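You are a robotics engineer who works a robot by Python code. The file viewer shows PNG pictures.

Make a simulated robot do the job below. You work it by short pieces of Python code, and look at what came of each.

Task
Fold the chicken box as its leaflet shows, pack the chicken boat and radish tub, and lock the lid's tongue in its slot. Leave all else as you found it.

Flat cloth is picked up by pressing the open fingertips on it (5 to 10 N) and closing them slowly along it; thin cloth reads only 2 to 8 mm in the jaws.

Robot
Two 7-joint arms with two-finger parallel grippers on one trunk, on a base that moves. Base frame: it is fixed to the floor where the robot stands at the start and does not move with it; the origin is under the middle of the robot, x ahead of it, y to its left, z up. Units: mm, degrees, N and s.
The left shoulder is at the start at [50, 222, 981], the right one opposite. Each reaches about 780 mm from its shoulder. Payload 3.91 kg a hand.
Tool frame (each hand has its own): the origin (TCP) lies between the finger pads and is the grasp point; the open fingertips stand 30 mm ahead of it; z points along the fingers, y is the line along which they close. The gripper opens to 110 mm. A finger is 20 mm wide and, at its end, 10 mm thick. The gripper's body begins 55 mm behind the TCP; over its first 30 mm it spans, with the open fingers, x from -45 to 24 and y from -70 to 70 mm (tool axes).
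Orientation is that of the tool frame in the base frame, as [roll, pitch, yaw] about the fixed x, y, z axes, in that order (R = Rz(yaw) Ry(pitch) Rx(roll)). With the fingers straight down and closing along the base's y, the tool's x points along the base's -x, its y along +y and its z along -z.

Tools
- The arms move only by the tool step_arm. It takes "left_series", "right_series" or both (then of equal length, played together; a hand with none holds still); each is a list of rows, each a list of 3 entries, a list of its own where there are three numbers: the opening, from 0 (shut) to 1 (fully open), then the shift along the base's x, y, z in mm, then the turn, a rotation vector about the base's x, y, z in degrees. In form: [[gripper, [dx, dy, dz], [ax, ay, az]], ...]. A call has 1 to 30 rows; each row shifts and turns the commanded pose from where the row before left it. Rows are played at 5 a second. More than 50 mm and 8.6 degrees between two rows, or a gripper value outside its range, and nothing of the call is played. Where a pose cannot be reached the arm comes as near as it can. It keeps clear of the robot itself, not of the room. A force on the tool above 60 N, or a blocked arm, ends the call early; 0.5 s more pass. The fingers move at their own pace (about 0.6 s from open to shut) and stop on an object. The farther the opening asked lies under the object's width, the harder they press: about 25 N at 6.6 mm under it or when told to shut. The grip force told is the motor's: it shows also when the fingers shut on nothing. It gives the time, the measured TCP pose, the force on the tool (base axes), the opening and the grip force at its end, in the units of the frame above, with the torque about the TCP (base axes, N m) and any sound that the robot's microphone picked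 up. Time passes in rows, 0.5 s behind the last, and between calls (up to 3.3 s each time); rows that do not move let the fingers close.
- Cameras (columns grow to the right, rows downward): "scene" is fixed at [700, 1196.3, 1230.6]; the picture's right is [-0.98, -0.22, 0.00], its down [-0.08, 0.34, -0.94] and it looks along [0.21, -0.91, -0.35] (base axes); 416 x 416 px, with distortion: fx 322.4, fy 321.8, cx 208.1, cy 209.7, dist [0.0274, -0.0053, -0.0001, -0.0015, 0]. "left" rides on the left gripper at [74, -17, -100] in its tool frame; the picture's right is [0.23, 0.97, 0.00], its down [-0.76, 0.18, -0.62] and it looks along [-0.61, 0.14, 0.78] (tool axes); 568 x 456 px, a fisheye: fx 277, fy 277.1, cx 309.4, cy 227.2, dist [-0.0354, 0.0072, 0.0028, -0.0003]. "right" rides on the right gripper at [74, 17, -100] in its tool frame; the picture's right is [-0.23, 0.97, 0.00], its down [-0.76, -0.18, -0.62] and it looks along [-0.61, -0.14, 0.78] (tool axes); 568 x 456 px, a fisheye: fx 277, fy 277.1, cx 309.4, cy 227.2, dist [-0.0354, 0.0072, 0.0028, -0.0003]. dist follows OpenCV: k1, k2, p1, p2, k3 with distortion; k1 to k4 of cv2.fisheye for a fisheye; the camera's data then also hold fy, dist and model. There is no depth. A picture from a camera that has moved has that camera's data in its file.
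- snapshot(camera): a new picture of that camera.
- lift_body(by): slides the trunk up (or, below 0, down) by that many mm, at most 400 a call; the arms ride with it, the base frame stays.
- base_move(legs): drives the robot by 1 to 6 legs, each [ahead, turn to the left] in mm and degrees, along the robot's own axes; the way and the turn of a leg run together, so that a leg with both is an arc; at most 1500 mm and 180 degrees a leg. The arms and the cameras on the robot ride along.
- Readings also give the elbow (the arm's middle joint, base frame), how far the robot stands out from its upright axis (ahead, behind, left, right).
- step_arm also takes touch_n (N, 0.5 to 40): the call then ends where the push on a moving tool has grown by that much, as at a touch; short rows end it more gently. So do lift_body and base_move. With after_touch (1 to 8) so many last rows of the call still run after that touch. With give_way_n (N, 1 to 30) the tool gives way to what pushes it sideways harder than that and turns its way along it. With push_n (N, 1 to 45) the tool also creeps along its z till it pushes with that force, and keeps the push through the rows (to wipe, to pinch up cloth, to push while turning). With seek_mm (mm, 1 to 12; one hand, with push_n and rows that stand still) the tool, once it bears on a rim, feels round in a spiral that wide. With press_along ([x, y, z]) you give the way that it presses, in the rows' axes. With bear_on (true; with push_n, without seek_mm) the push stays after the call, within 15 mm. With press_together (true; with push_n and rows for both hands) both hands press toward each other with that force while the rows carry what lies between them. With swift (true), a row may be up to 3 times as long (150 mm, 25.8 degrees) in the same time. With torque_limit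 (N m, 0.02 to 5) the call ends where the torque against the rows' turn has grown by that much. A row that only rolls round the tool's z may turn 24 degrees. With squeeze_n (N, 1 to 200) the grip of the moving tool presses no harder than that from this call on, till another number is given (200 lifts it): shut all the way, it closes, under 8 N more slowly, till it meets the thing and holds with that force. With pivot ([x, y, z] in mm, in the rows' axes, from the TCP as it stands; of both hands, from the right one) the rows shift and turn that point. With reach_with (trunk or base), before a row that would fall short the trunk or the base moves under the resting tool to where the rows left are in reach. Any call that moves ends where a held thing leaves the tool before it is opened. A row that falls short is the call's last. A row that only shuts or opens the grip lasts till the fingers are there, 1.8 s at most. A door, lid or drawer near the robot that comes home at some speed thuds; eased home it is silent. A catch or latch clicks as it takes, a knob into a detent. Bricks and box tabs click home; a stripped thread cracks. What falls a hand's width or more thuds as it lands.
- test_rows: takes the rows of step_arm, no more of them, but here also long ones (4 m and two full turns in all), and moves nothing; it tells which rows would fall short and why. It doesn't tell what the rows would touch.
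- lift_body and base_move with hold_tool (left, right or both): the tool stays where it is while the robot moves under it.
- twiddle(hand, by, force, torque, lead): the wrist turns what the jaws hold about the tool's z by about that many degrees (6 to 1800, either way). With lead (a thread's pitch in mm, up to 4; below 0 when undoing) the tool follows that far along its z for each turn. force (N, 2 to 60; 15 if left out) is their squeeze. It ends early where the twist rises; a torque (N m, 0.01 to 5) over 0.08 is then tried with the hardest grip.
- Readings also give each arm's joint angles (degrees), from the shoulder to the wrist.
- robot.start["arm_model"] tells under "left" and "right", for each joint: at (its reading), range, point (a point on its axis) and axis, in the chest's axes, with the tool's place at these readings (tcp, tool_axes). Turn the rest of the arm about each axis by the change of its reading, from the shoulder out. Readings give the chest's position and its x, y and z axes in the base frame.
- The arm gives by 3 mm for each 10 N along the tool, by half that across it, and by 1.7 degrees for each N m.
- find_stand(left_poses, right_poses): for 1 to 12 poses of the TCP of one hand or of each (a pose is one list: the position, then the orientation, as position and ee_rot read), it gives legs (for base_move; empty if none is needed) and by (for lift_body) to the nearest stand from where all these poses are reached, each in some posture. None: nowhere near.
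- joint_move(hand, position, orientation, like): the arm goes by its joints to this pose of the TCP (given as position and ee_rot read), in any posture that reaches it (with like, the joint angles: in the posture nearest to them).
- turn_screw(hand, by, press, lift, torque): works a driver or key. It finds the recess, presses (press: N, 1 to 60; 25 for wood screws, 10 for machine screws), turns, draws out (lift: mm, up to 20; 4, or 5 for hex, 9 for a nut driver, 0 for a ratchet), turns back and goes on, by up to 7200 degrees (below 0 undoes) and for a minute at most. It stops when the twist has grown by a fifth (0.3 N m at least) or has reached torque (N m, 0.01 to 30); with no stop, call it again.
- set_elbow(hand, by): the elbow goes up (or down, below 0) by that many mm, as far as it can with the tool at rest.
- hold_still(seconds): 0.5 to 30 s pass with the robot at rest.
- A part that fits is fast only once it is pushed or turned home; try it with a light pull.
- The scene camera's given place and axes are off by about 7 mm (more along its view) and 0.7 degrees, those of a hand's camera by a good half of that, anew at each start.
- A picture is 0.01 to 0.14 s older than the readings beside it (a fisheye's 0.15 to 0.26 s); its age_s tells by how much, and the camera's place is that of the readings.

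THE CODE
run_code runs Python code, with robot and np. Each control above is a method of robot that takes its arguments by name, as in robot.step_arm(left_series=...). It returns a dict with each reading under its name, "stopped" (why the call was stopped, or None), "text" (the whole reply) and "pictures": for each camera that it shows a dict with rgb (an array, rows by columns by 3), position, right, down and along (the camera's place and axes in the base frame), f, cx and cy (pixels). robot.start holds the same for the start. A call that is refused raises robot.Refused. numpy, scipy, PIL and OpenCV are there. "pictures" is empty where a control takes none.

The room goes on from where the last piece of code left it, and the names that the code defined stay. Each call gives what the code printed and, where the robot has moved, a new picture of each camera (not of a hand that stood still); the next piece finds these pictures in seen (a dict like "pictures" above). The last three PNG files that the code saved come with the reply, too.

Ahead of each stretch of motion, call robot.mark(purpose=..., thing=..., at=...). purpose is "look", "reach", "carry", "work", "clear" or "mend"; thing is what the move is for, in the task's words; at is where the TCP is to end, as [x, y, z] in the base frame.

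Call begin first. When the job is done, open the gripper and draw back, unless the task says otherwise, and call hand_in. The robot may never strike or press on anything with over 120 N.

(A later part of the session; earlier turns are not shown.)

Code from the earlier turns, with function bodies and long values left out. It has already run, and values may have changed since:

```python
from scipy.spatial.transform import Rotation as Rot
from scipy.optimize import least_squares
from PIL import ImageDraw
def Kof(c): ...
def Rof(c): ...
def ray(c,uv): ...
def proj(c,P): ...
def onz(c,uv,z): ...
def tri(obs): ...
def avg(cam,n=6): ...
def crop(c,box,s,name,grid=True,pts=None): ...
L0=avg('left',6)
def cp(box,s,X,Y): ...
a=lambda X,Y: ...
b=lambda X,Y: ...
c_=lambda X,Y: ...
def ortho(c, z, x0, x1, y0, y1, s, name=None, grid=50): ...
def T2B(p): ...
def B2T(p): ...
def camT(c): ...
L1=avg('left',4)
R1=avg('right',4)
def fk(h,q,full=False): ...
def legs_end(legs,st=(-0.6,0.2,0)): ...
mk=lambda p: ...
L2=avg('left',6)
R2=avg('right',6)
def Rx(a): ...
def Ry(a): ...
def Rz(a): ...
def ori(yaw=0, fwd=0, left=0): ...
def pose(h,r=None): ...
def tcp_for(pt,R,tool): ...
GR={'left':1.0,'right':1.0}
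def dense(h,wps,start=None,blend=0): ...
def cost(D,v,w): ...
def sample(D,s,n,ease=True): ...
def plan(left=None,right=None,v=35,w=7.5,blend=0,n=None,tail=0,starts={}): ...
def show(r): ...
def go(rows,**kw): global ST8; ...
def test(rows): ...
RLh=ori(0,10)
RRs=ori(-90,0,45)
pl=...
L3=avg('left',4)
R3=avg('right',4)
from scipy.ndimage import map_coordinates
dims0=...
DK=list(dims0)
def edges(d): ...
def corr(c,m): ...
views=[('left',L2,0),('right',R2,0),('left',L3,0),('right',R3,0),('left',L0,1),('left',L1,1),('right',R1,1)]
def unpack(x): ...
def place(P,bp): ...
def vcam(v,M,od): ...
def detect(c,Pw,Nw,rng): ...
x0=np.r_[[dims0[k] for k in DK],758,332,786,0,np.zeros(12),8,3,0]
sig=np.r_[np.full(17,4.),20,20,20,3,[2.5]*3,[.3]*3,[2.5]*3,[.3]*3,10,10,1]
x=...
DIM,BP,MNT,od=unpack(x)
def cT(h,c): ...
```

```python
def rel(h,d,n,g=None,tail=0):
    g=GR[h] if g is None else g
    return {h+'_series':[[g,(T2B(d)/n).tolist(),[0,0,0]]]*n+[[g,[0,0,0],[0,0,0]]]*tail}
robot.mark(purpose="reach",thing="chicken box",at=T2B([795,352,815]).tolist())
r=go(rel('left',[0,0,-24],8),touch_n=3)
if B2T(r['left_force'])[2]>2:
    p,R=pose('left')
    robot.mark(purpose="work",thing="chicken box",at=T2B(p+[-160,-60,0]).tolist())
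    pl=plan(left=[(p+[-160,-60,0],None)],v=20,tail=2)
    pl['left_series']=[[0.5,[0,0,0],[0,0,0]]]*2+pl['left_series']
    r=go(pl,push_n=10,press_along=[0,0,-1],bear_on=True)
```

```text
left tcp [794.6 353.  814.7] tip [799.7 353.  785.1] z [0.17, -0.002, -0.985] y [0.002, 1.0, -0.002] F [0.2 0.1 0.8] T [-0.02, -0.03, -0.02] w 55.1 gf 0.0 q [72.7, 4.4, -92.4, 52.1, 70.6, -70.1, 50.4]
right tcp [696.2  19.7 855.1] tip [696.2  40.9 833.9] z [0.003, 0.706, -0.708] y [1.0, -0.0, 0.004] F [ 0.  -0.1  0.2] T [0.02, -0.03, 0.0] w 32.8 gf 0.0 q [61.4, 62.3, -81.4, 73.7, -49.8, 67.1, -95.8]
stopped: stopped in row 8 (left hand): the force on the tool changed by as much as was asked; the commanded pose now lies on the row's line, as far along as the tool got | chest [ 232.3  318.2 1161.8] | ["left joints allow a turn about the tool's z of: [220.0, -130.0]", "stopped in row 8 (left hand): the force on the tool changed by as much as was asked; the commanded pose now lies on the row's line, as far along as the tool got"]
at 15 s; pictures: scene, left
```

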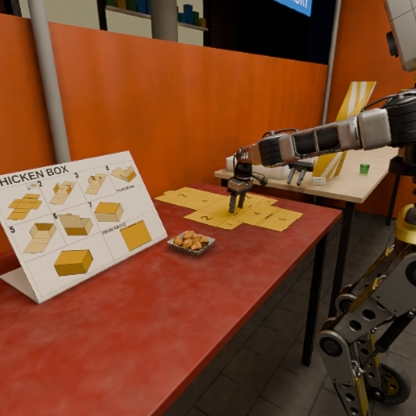

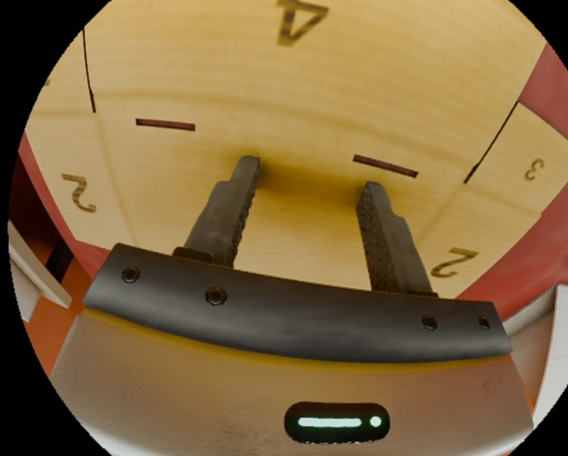

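```python
L4=avg('left',3)
p,R=pose('left')
robot.mark(purpose="work",thing="chicken box",at=T2B(p+[-160,-60,0]).tolist())
pl=plan(left=[(p+[-160,-60,0],None)],v=20,tail=2)
pl['left_series']=[[0.5,[0,0,-1.2],[0,0,0]]]*2+pl['left_series']
r=go(pl,push_n=8,press_along=[0,0,-1],bear_on=True)
```

```text
left tcp [637.1 292.7 814. ] tip [642.4 292.5 784.5] z [0.177, -0.006, -0.984] y [-0.006, 1.0, -0.007] F [2.9 0.4 6.7] T [-0.1, -0.04, 0.04] w 55.1 gf 0.0 q [68.1, 9.2, -95.6, 91.1, 57.6, -80.3, 85.4]
right tcp [696.   19.8 855.2] tip [696.1  40.9 834. ] z [0.003, 0.706, -0.708] y [1.0, -0.0, 0.004] F [0.7 0.7 0.2] T [0.0, 0.0, -0.02] w 32.8 gf 0.0 q [61.4, 62.3, -81.4, 73.7, -49.8, 67.1, -95.8]
stopped: None | chest [ 232.1  318.4 1161.9] | ['left_mean force: [3.11, -0.22, 7.51]', 'right_mean force: [0.14, -0.25, -0.35]', "left joints allow a turn about the tool's z of: [260.0, -120.0]"]
at 19 s; pictures: scene, left
```

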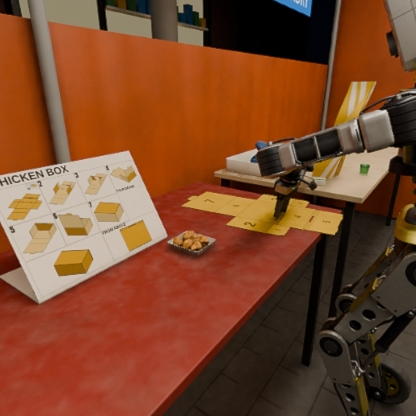

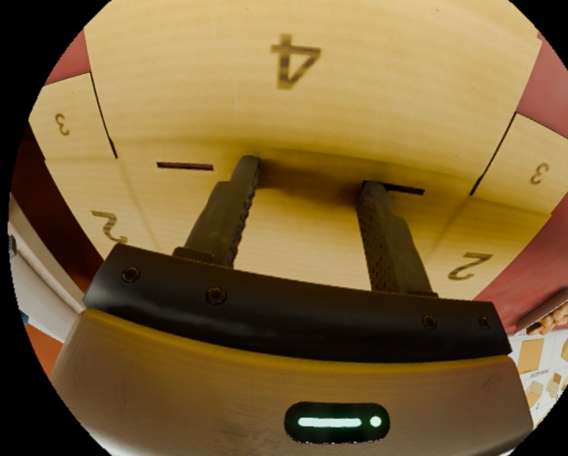

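```python
def snaps(n=3):
    global CL,CR,CS
    CL=cT('left',avg('left',n)); CR=cT('right',avg('right',n)); CS=cT('scene',avg('scene',n))
snaps()
ortho(CL,784.5,400,800,40,520,2.5,'a.png',20)
ortho(CR,784.5,400,850,0,320,2.5,'b.png',20)
crop(CS,(170,140,370,260),6,'c.png')
```

```text
at 19 s; pictures: a.png, b.png, c.png
```

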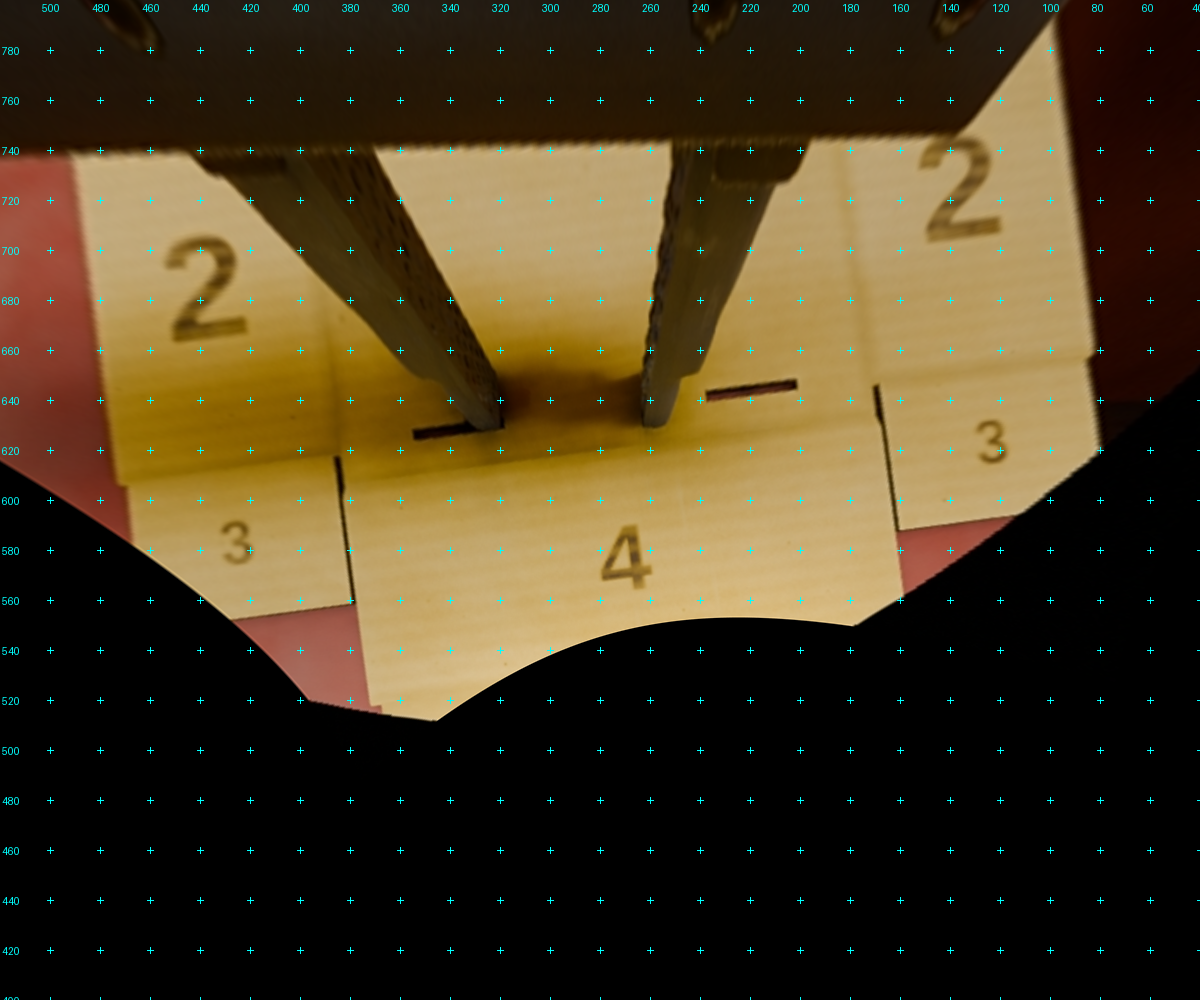

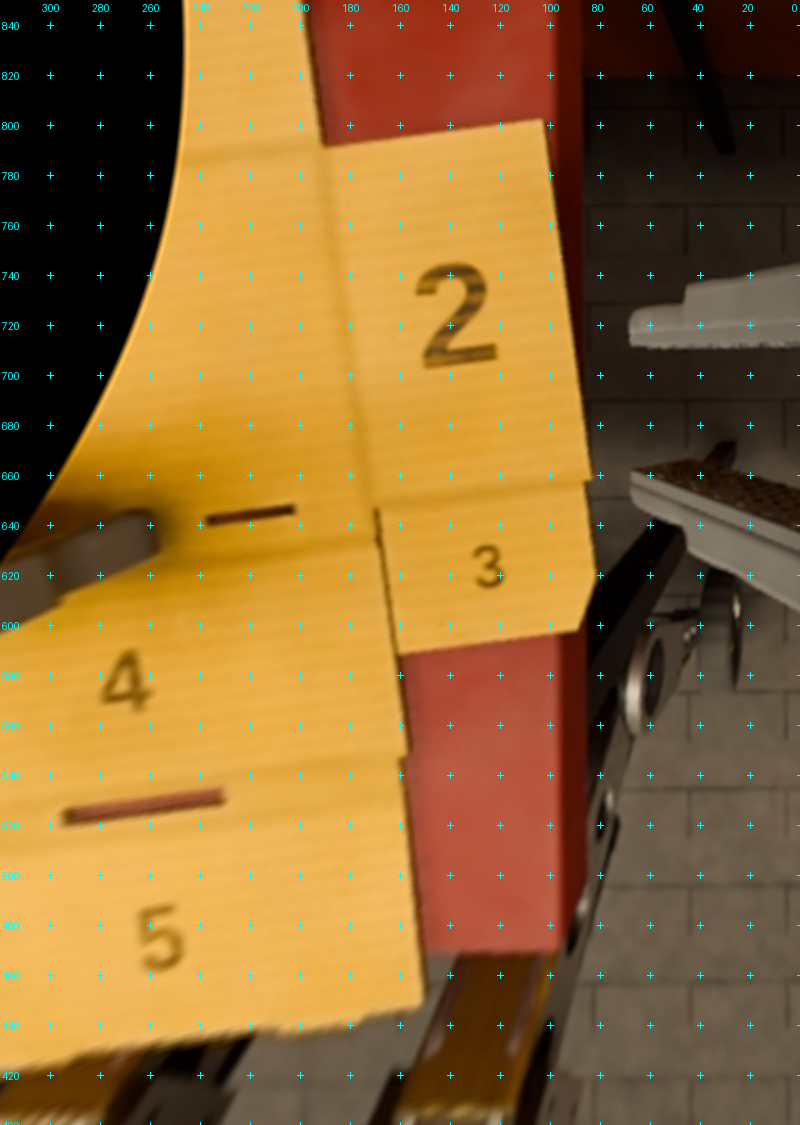

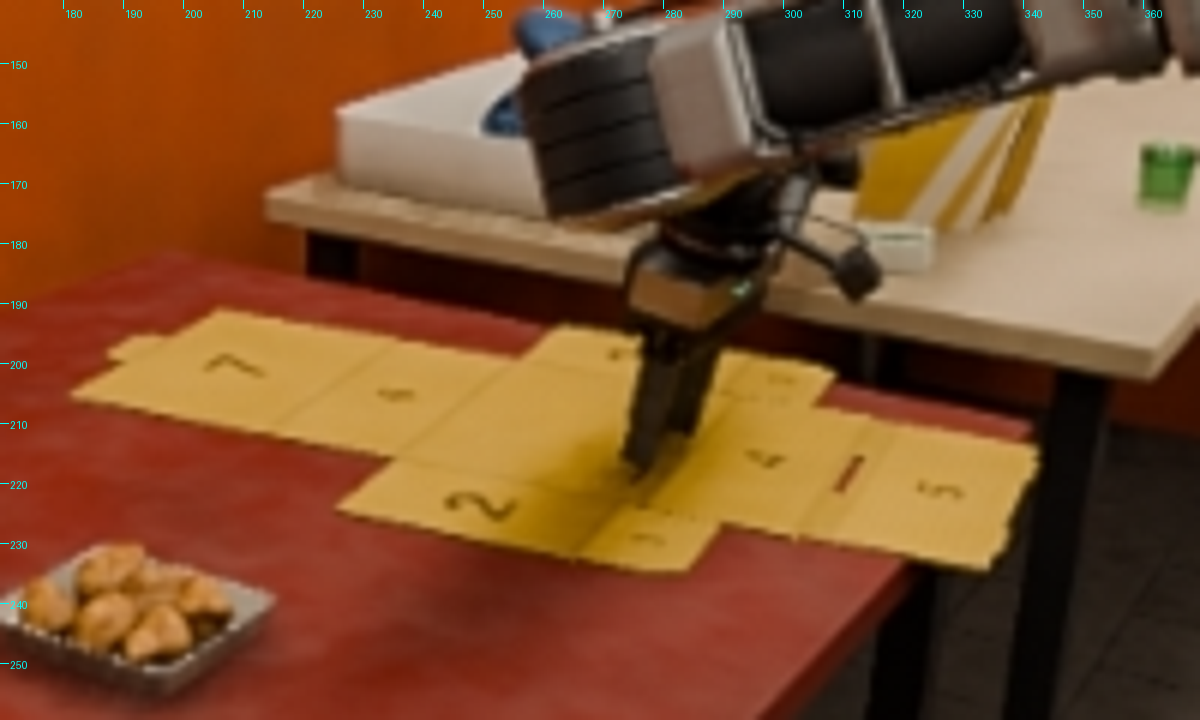

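```python
p,R=pose('left')
tip=p+R[:,2]*30
R2_=Rz(-7.7)@R
tgt=tcp_for(tip+[-18,-14,0],R2_,[0,0,30])
robot.mark(purpose="work",thing="chicken box",at=T2B(tgt).tolist())
pl=plan(left=[(tgt,R2_)],v=5,w=1.6,tail=2)
pl['left_series']=[[0.5,[0,0,-1.5],[0,0,0]]]+pl['left_series']
r=go(pl,push_n=15,press_along=[0,0,-1],bear_on=True)
snaps()
ortho(CL,784.5,400,800,40,520,2.5,'a.png',20)
ortho(CR,784.5,400,850,0,320,2.5,'b.png',20)
```

```text
left tcp [619.9 279.8 814.4] tip [625.5 279.  784.9] z [0.185, -0.029, -0.982] y [0.126, 0.992, -0.005] F [ 3.8  4.9 15.6] T [-0.04, -0.06, 0.13] w 55.0 gf 0.3 q [67.9, 8.1, -96.8, 93.3, 56.7, -79.9, 81.6]
right tcp [695.9  20.  855.6] tip [696.   41.2 834.4] z [0.005, 0.706, -0.708] y [1.0, -0.001, 0.005] F [-0.2 -0.9  0.4] T [-0.01, -0.02, 0.0] w 32.8 gf 0.0 q [61.4, 62.3, -81.4, 73.7, -49.8, 67.1, -95.8]
stopped: None | chest [ 232.6  317.  1161.9] | ['left_mean force: [5.35, 1.95, 14.85]', 'right_mean force: [0.24, -0.26, -0.1]', "left joints allow a turn about the tool's z of: [260.0, -130.0]"]
at 21 s; pictures: scene, left, a.png, b.png
```

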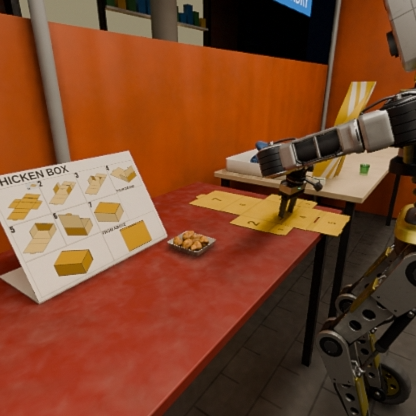

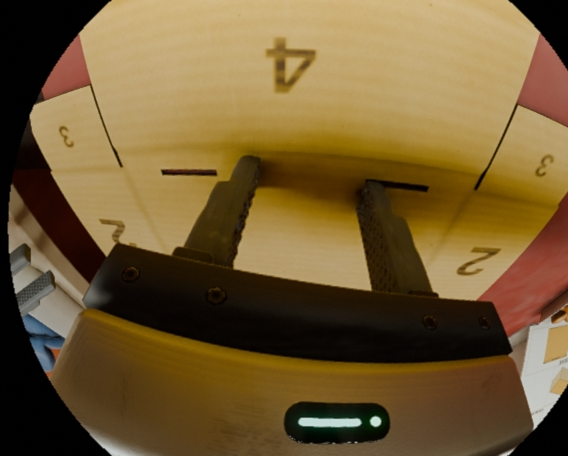

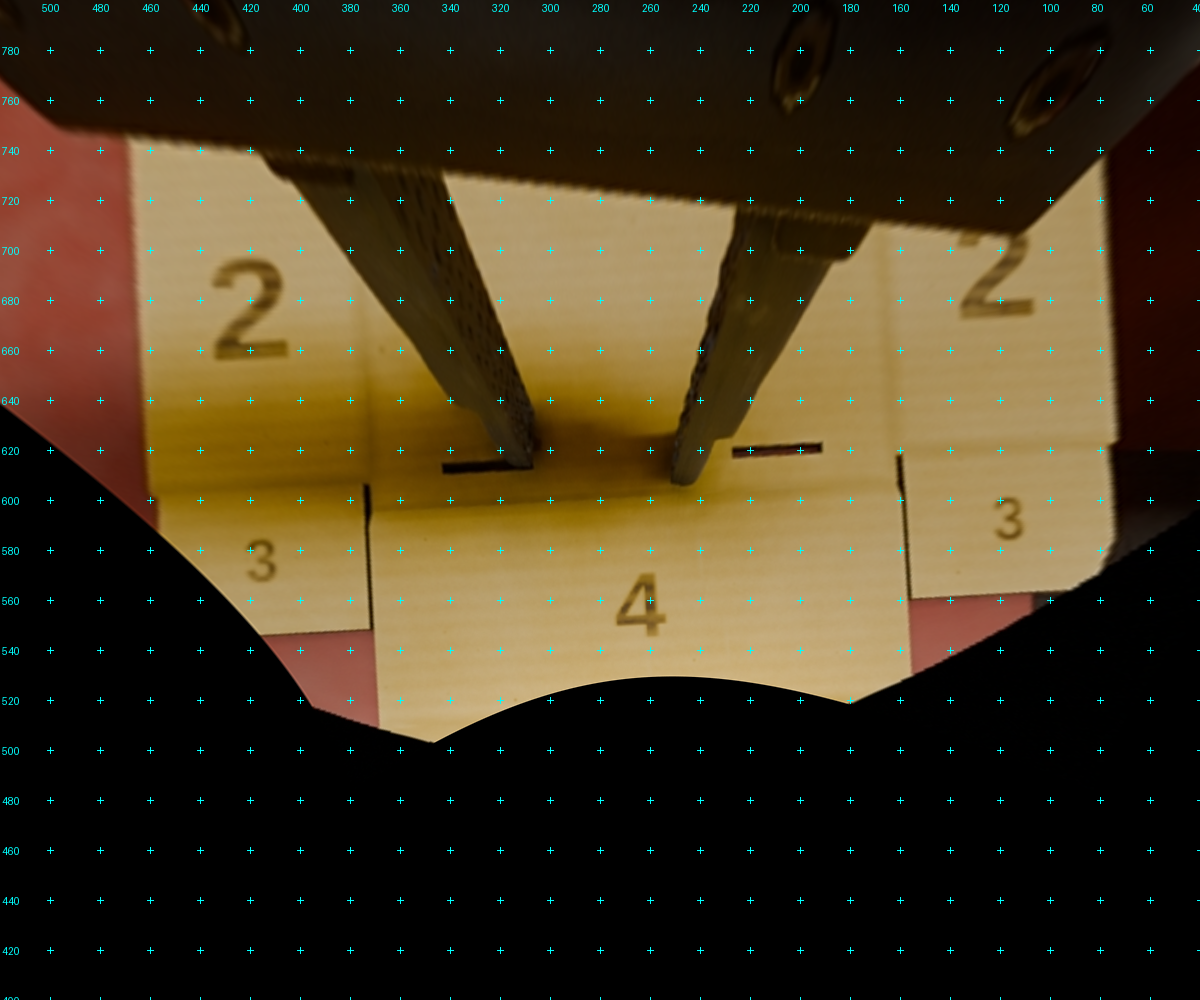

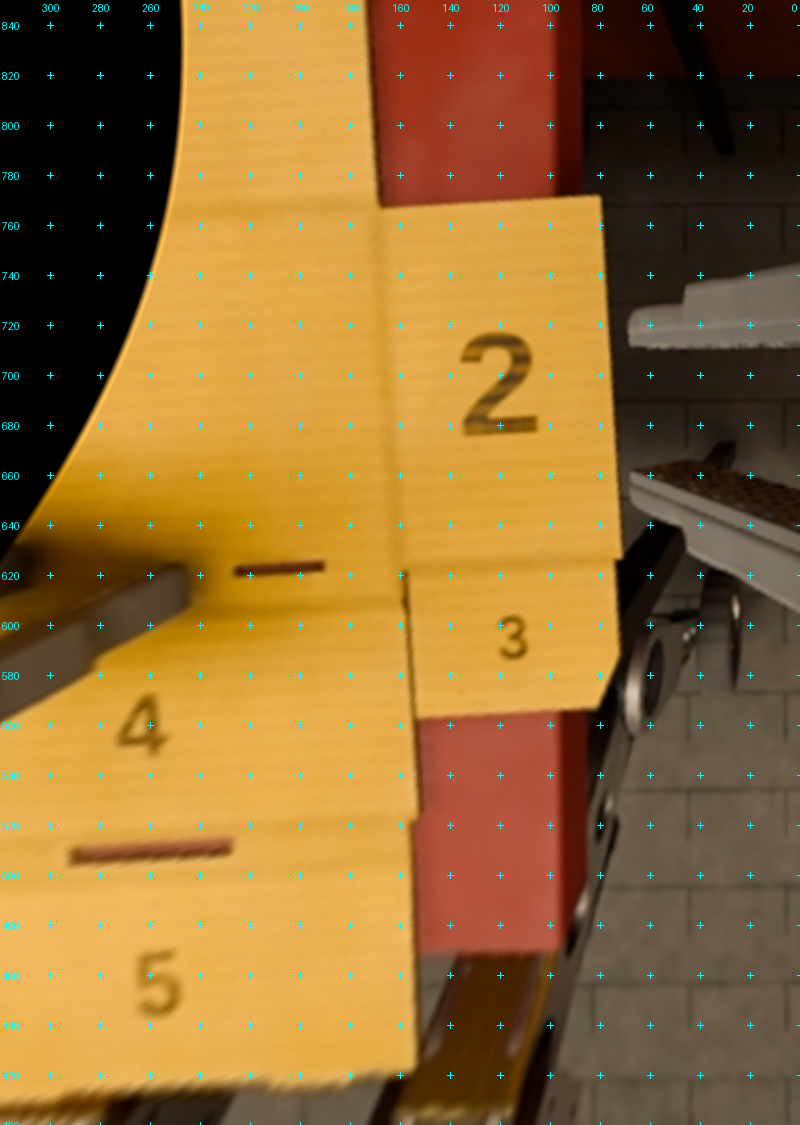

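```python
BX=np.array([601.5,266,783.3,3.3])
def bx(p): return np.array(p,float)@Rz(BX[3]).T+BX[:3]
def xb(p): return (np.array(p,float)-BX[:3])@Rz(BX[3])
def bo(yaw=0,fwd=0,left=0): return Rz(BX[3])@ori(yaw,fwd,left)
def W(pb,R,tool,g=None): return (tcp_for(bx(pb),R,tool),R,g)
RR=bo(-90,0,45); UP=[10,0,30]
aa=72
pl=plan(right=[W([aa,-208,3],RR,UP),W([aa,-186,-17],RR,UP)],v=20,blend=6)
robot.mark(purpose="reach",thing="chicken box's right side flap 2",at=T2B(W([aa,-186,-17],RR,UP)[0]).tolist())
r=go(pl)
def Pside(t,sg=-1,s=16):
    c,sn=np.cos(np.radians(t)),np.sin(np.radians(t))
    if t<=45: return [aa,sg*(106.5+90*c-s*.707),90*sn-s*.707]
    return [aa,sg*(106.5+(90-s)*c),(90-s)*sn]
if r['stopped'] is None and np.linalg.norm(r['right_force'])<3:
    wps=[W(Pside(t),RR,UP) for t in list(range(0,112,5))+[112]]
    pl=plan(right=wps,v=14,tail=3)
    robot.mark(purpose="work",thing="chicken box's right side flap 2",at=T2B(wps[-1][0]).tolist())
    r=go(pl)
snaps()
crop(CS,(190,130,390,260),6,'c.png')
```

```text
left tcp [619.8 279.6 814.4] tip [625.3 278.7 784.9] z [0.184, -0.028, -0.983] y [0.126, 0.992, -0.005] F [ 3.6  3.6 14.3] T [-0.01, -0.05, 0.13] w 55.2 gf 0.4 q [67.9, 8.0, -96.8, 93.2, 56.8, -79.9, 81.5]
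right tcp [684.9  55.  780.7] tip [683.6  76.1 759.5] z [-0.043, 0.705, -0.708] y [0.998, 0.056, -0.005] F [ 1.  -0.6 -0.5] T [0.02, -0.01, -0.02] w 32.8 gf 0.1 q [54.2, 54.3, -82.3, 68.0, -50.7, 62.2, -101.9]
stopped: None | chest [ 232.6  316.9 1161.9] | ["right joints allow a turn about the tool's z of: [300.0, -70.0]"]
left tcp [619.6 279.5 814.4] tip [625.1 278.6 784.9] z [0.184, -0.028, -0.983] y [0.126, 0.992, -0.005] F [ 3.9  3.8 14.7] T [-0.09, -0.03, 0.07] w 55.2 gf 0.0 q [68.0, 8.1, -96.7, 93.3, 56.9, -80.0, 81.5]
right tcp [681.1 163.2 868.3] tip [680.1 184.4 847.1] z [-0.035, 0.707, -0.706] y [0.999, 0.054, 0.005] F [ 0.2 -1.2  0.8] T [0.02, -0.02, -0.07] w 33.3 gf 0.1 q [65.1, 54.3, -85.6, 91.1, -59.9, 53.7, -74.9]
stopped: None | chest [ 232.7  316.9 1161.5] | ['left_mean force: [4.58, 2.35, 15.11]', 'right_mean force: [0.32, -1.9, 0.6]', "right joints allow a turn about the tool's z of: [280.0, -100.0]"]
at 26 s; pictures: scene, right, c.png
```

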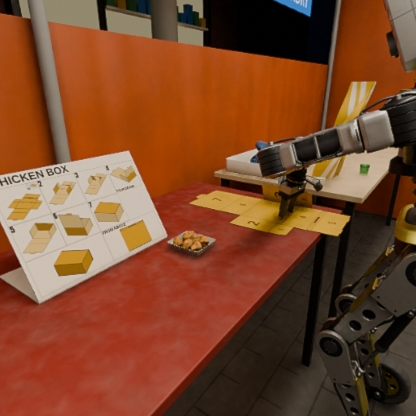

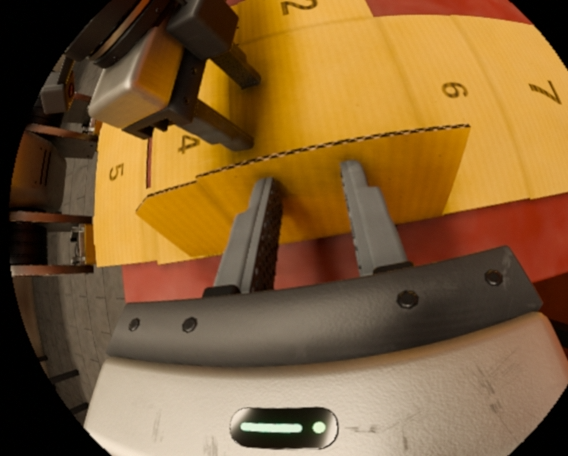

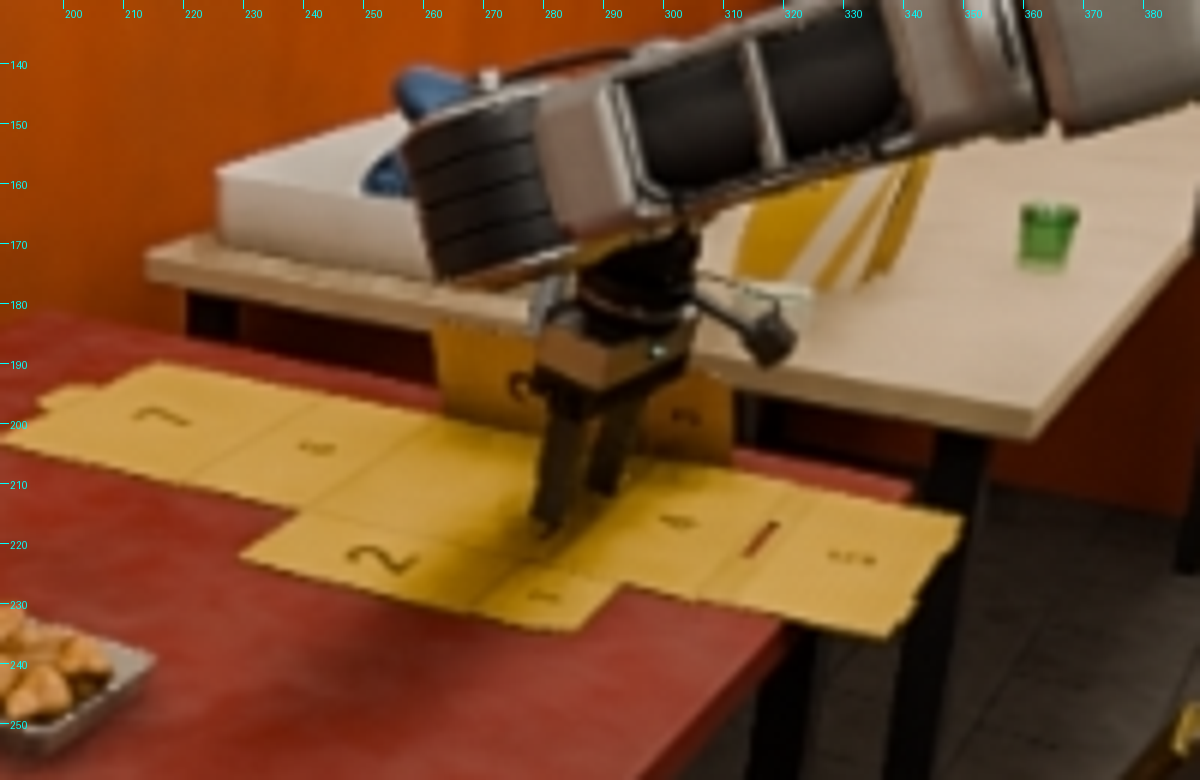

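```python
def camB(c):
    d=dict(c); d['position']=xb(c['position'])
    for k in ('right','down','along'): d[k]=c[k]@Rz(BX[3])
    return d
def model(sL=0,sR=0,eL=0,eR=0,f4=0,fs=0,f5=0,b6=0,b7=0,bt=0):
    out={}
    out['base']=np.array([[0,-106.5,0],[159,-106.5,0],[159,106.5,0],[0,106.5,0]])
    for sg,nm in((1,'L'),(-1,'R')): out['slot'+nm]=np.array([[14.3,40.5*sg,0],[18.7,40.5*sg,0],[18.7,76.9*sg,0],[14.3,76.9*sg,0]])
    cs=lambda t:(np.cos(np.radians(t)),np.sin(np.radians(t)))
    for sg,s,e,nm in((1,sL,eL,'L'),(-1,sR,eR,'R')):
        c,n=cs(s); up=np.array([0,sg*c,n]); nn=np.array([0,-sg*n,c]); o=np.array([0,sg*106.5,0]); A=np.array([1.,0,0])
        out['side'+nm]=np.array([o+A*12.5,o+A*159,o+A*159+up*90,o+A*12.5+up*90])
        c,n=cs(e); d=-A*c+nn*n; o2=o+A*12.5
        out['ear'+nm]=np.array([o2+up*3,o2+up*86.3,o2+up*86.3+d*39,o2+up*76.5+d*59.2,o2+up*3+d*59.2])
    B=np.array([0,1.,0]); o=np.zeros(3); t=0
    for nm,L,w,an in(('4',87,108.2,f4),('strip',18,104,fs),('5',84,102.5,f5)):
        t+=an; c,n=cs(t); d=np.array([-c,0,n]); out[nm]=np.array([o-B*w,o+B*w,o+B*w+d*L,o-B*w+d*L])
        if nm=='strip': out['tslot']=np.array([o+d*3.7-B*32.7,o+d*3.7+B*32.7,o+d*10.5+B*32.7,o+d*10.5-B*32.7])
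        o=o+d*L
    o=np.array([160.,0,0]); t=0
    for nm,L,w,an in(('6',90,107.4,b6),('7',153,107.4,b7),('tongue',26,31,bt)):
        t+=an; c,n=cs(t); d=np.array([c,0,n]); out[nm]=np.array([o-B*w,o+B*w,o+B*w+d*L,o-B*w+d*L]); o=o+d*L
    return out
def overlay(c,st,name,box=None,s=2,only=None):
    H,Wd=c['rgb'].shape[:2]; box=box or (0,0,Wd,H)
    im=crop(c,box,s,name); d=ImageDraw.Draw(im); cb=camB(c)
    for k,poly in model(**st).items():
        if only and k not in only: continue
        for i in range(len(poly)):
            q=proj(cb,np.linspace(poly[i],poly[(i+1)%len(poly)],12)); q=(q-box[:2]+.5)*s
            d.line([tuple(x) for x in q],fill=(0,80,255),width=1)
    im.save(name)
CR112=CR
overlay(CR,dict(sR=112),'a.png')
wp=W([aa,-104,96],RR,UP)
robot.mark(purpose="clear",thing="chicken box's right side flap 2",at=T2B(wp[0]).tolist())
r=go(plan(right=[W([aa,-100,80],RR,UP),wp],v=14,blend=8))
snaps()
overlay(CR,dict(sR=90),'b.png')
```

```text
left tcp [619.5 279.5 814.4] tip [625.  278.6 784.9] z [0.184, -0.028, -0.983] y [0.126, 0.992, -0.005] F [ 3.5  2.6 14.8] T [-0.08, -0.05, 0.11] w 55.2 gf 0.0 q [68.0, 8.1, -96.8, 93.3, 56.8, -79.9, 81.5]
right tcp [681.1 138.6 893.2] tip [679.7 159.7 872. ] z [-0.048, 0.704, -0.708] y [0.998, 0.065, -0.004] F [-1.3  0.   1. ] T [0.0, 0.02, -0.04] w 33.1 gf 0.1 q [67.0, 58.0, -83.8, 91.8, -58.2, 58.7, -75.7]
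stopped: None | chest [ 232.5  316.9 1161.5] | ["right joints allow a turn about the tool's z of: [280.0, -100.0]"]
at 27 s; pictures: scene, right, a.png, b.png
```

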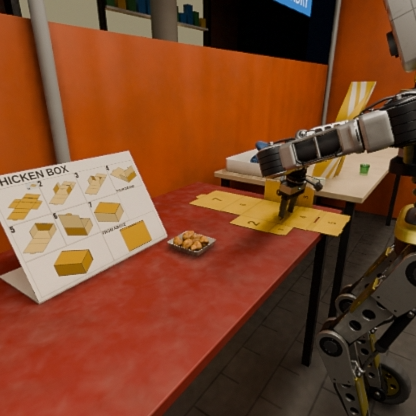

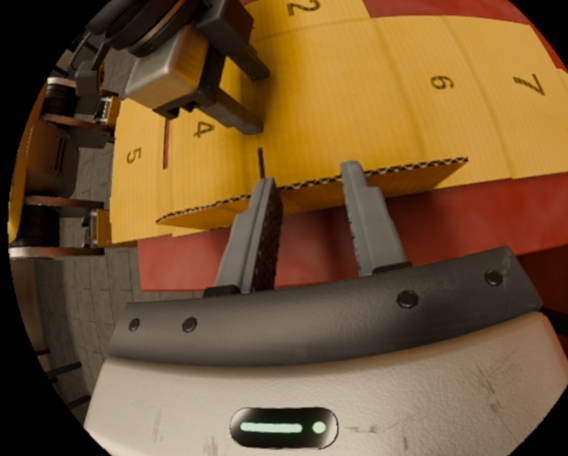

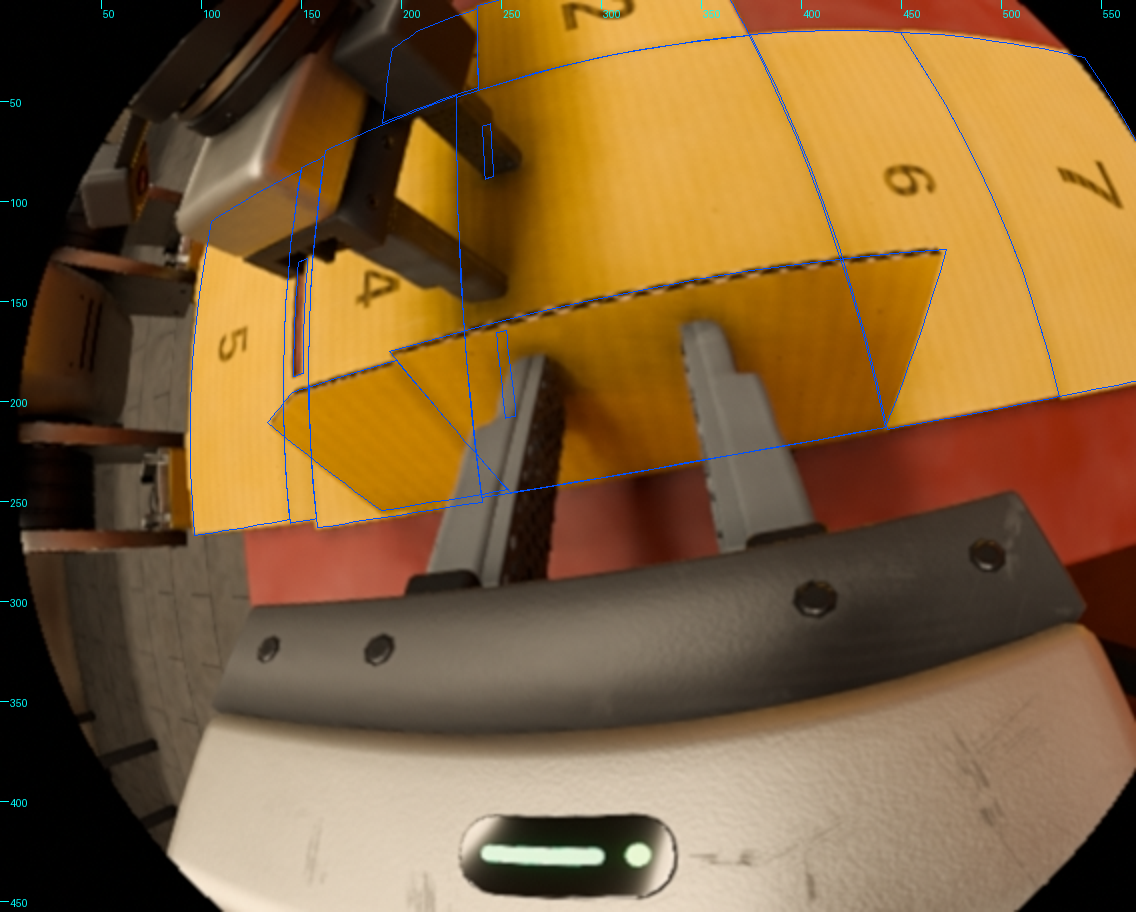

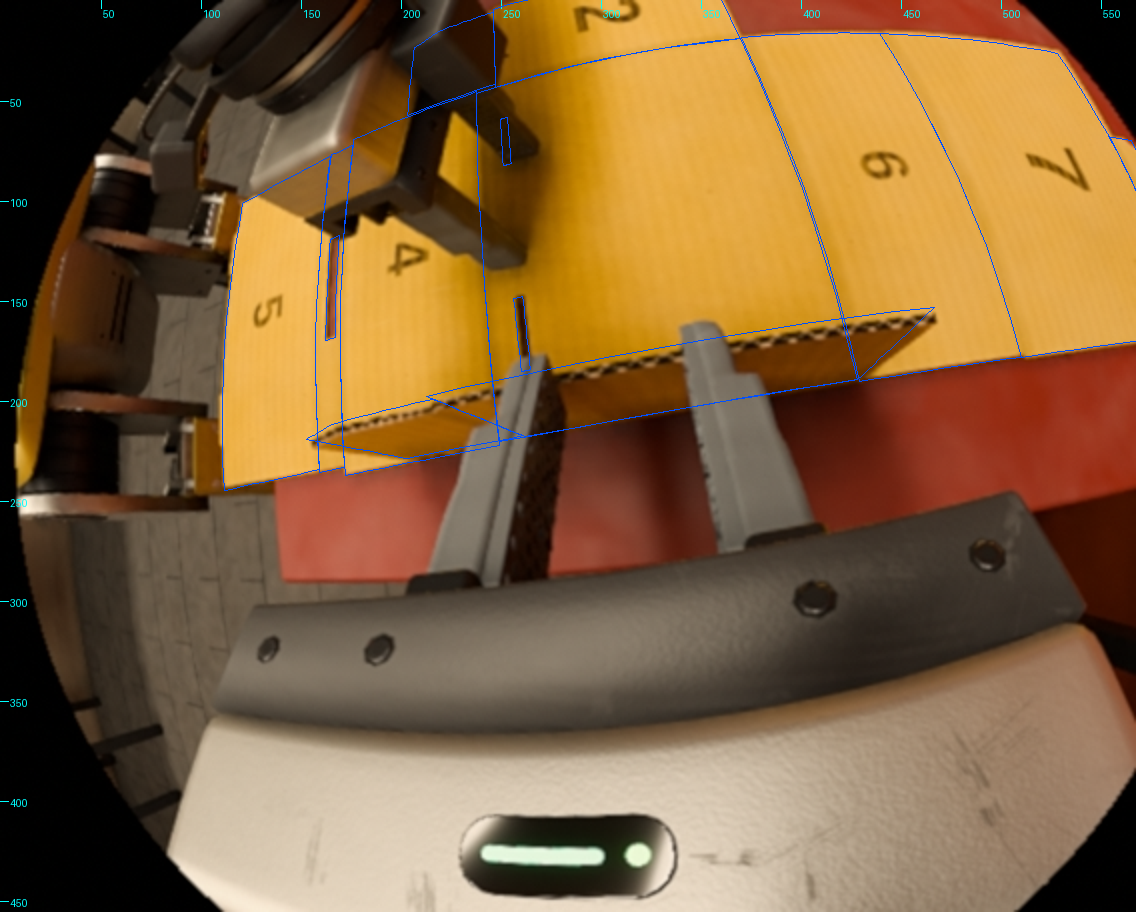

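```python
wp=W([aa,-130,94],RR,UP)
robot.mark(purpose="clear",thing="chicken box's right side flap 2",at=T2B(wp[0]).tolist())
r=go(plan(right=[wp],v=12))
snaps()
overlay(CR,dict(sR=80),'b.png')
```

```text
left tcp [619.5 279.5 814.4] tip [625.  278.6 784.9] z [0.184, -0.028, -0.983] y [0.126, 0.992, -0.005] F [ 3.3  4.3 16. ] T [-0.06, -0.01, 0.15] w 55.2 gf 0.4 q [68.0, 8.1, -96.8, 93.3, 56.8, -80.0, 81.5]
right tcp [683.1 111.  890.5] tip [682.  132.2 869.4] z [-0.036, 0.709, -0.705] y [0.998, 0.056, 0.005] F [-1.1 -0.3  0. ] T [0.01, 0.0, 0.03] w 33.2 gf 0.1 q [65.5, 60.4, -82.5, 89.5, -56.1, 60.6, -80.4]
stopped: None | chest [ 232.5  316.9 1161.5] | ["right joints allow a turn about the tool's z of: [280.0, -90.0]"]
at 28 s; pictures: scene, right, b.png
```

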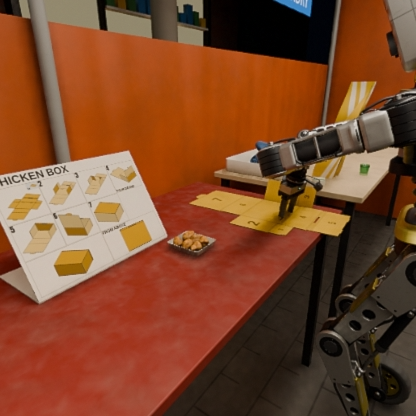

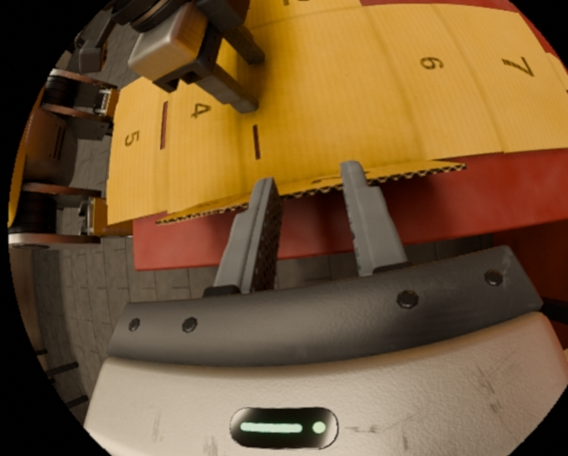

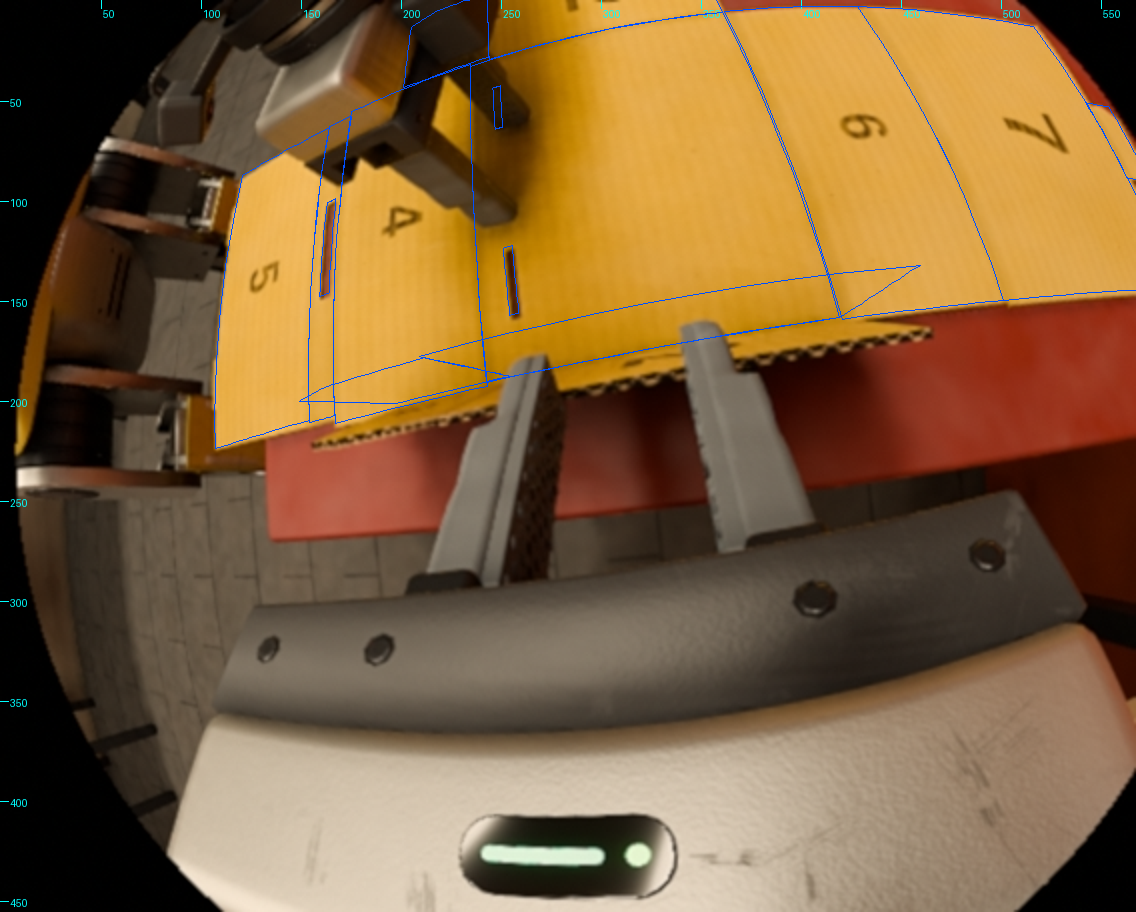

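```python
def fitang(c,uv,key,panel,idx,st={},x0=60):
    cb=camB(c)
    s=least_squares(lambda t:proj(cb,model(**{**st,key:t[0]})[panel][idx])[0]-uv,[x0]); return round(float(s.x[0]),1),s.fun
print(fitang(CR,(465,166),'sR','sideR',2))
wp=W([aa,-160,66],RR,UP)
robot.mark(purpose="clear",thing="chicken box's right side flap 2",at=T2B(wp[0]).tolist())
r=go(plan(right=[wp],v=14,tail=3))
snaps()
overlay(CR,dict(sR=55),'b.png')
```

```text
(67.5, array([ 0.9, -0.1]))
left tcp [619.2 279.2 813.6] tip [624.7 278.4 784.1] z [0.184, -0.028, -0.983] y [0.126, 0.992, -0.005] F [ 3.6  4.5 14.1] T [-0.08, -0.04, 0.09] w 55.2 gf 0.5 q [68.0, 8.1, -96.8, 93.3, 56.8, -79.9, 81.5]
right tcp [684.6  79.5 865.6] tip [683.5 100.6 844.3] z [-0.036, 0.702, -0.711] y [0.998, 0.056, 0.004] F [-0.7 -5.4  5.4] T [-0.03, -0.03, 0.06] w 33.2 gf 0.0 q [62.5, 60.9, -81.9, 83.9, -54.3, 62.6, -87.4]
stopped: None | chest [ 232.2  316.7 1161.5] | ['left_mean force: [4.85, 2.13, 15.12]', 'right_mean force: [-2.89, -5.05, 5.79]', "right joints allow a turn about the tool's z of: [280.0, -90.0]"]
at 30 s; pictures: scene, right, b.png
```

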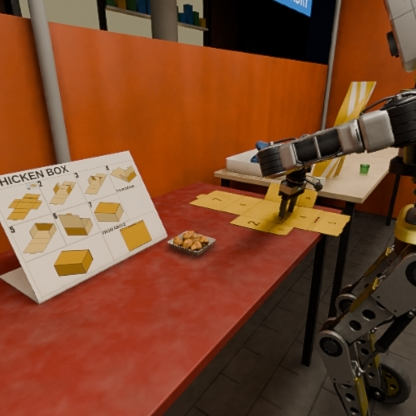

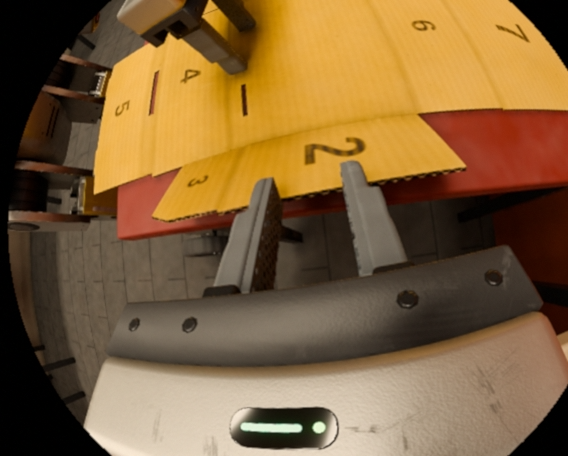

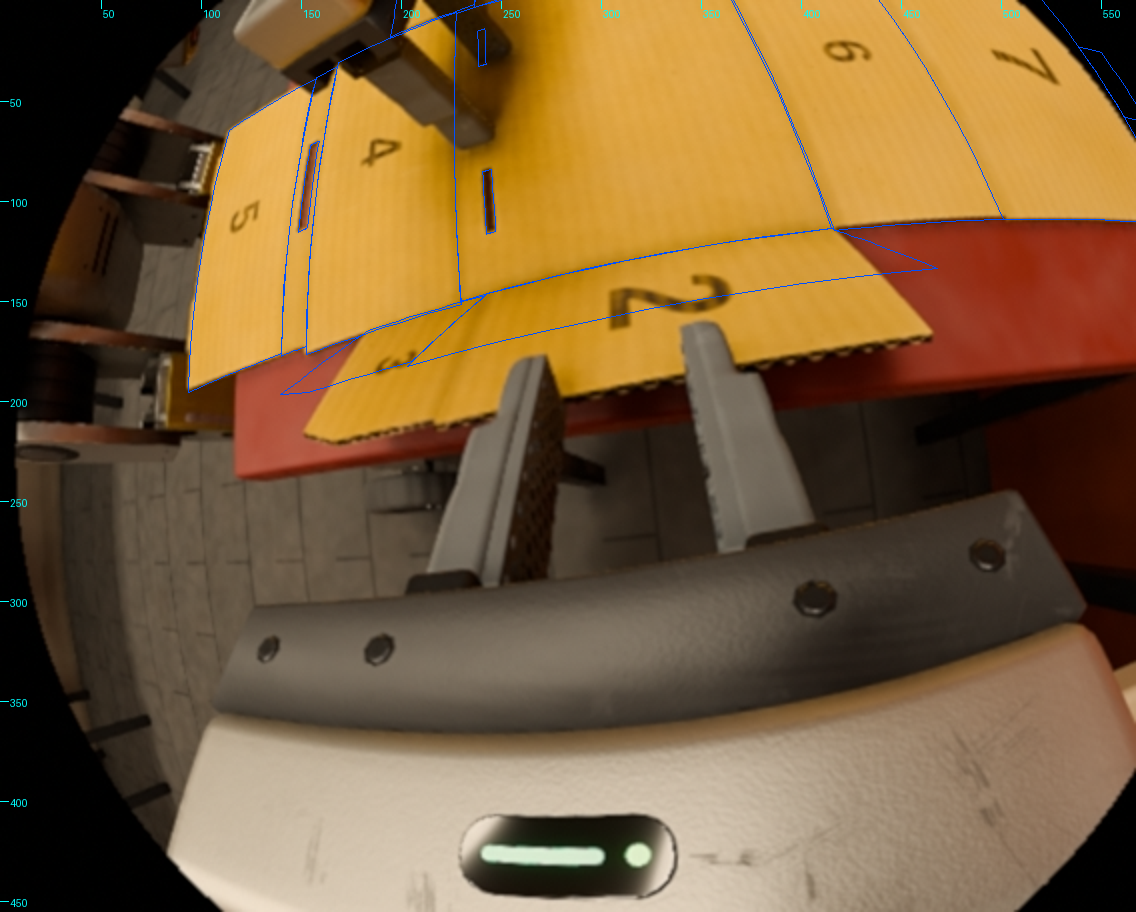

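```python
print(fitang(CR,(465,168),'sR','sideR',2))
wp=W([aa,-171,75],RR,UP)
robot.mark(purpose="mend",thing="chicken box's right side flap 2",at=T2B(wp[0]).tolist())
r=go(plan(right=[wp],v=8,tail=3))
snaps()
overlay(CR,dict(sR=55),'b.png')
```

```text
(41.7, array([2.2, 0.3]))
left tcp [619.2 279.2 813.6] tip [624.7 278.4 784.1] z [0.184, -0.028, -0.983] y [0.126, 0.992, -0.005] F [ 3.1  4.5 14.6] T [-0.09, -0.02, 0.09] w 55.2 gf 0.0 q [68.0, 8.0, -96.7, 93.3, 56.9, -80.0, 81.5]
right tcp [683.5  73.3 867.9] tip [682.   94.6 846.8] z [-0.047, 0.708, -0.705] y [0.998, 0.057, -0.01] F [ 0.5 -0.4 -1. ] T [0.0, 0.0, 0.03] w 33.2 gf 0.1 q [62.5, 61.2, -81.5, 83.1, -53.4, 64.1, -88.0]
stopped: None | chest [ 232.6  316.9 1161.4] | ['left_mean force: [4.36, 2.11, 14.82]', 'right_mean force: [0.18, -0.05, -0.22]', "right joints allow a turn about the tool's z of: [280.0, -90.0]"]
at 31 s; pictures: scene, right, b.png
```

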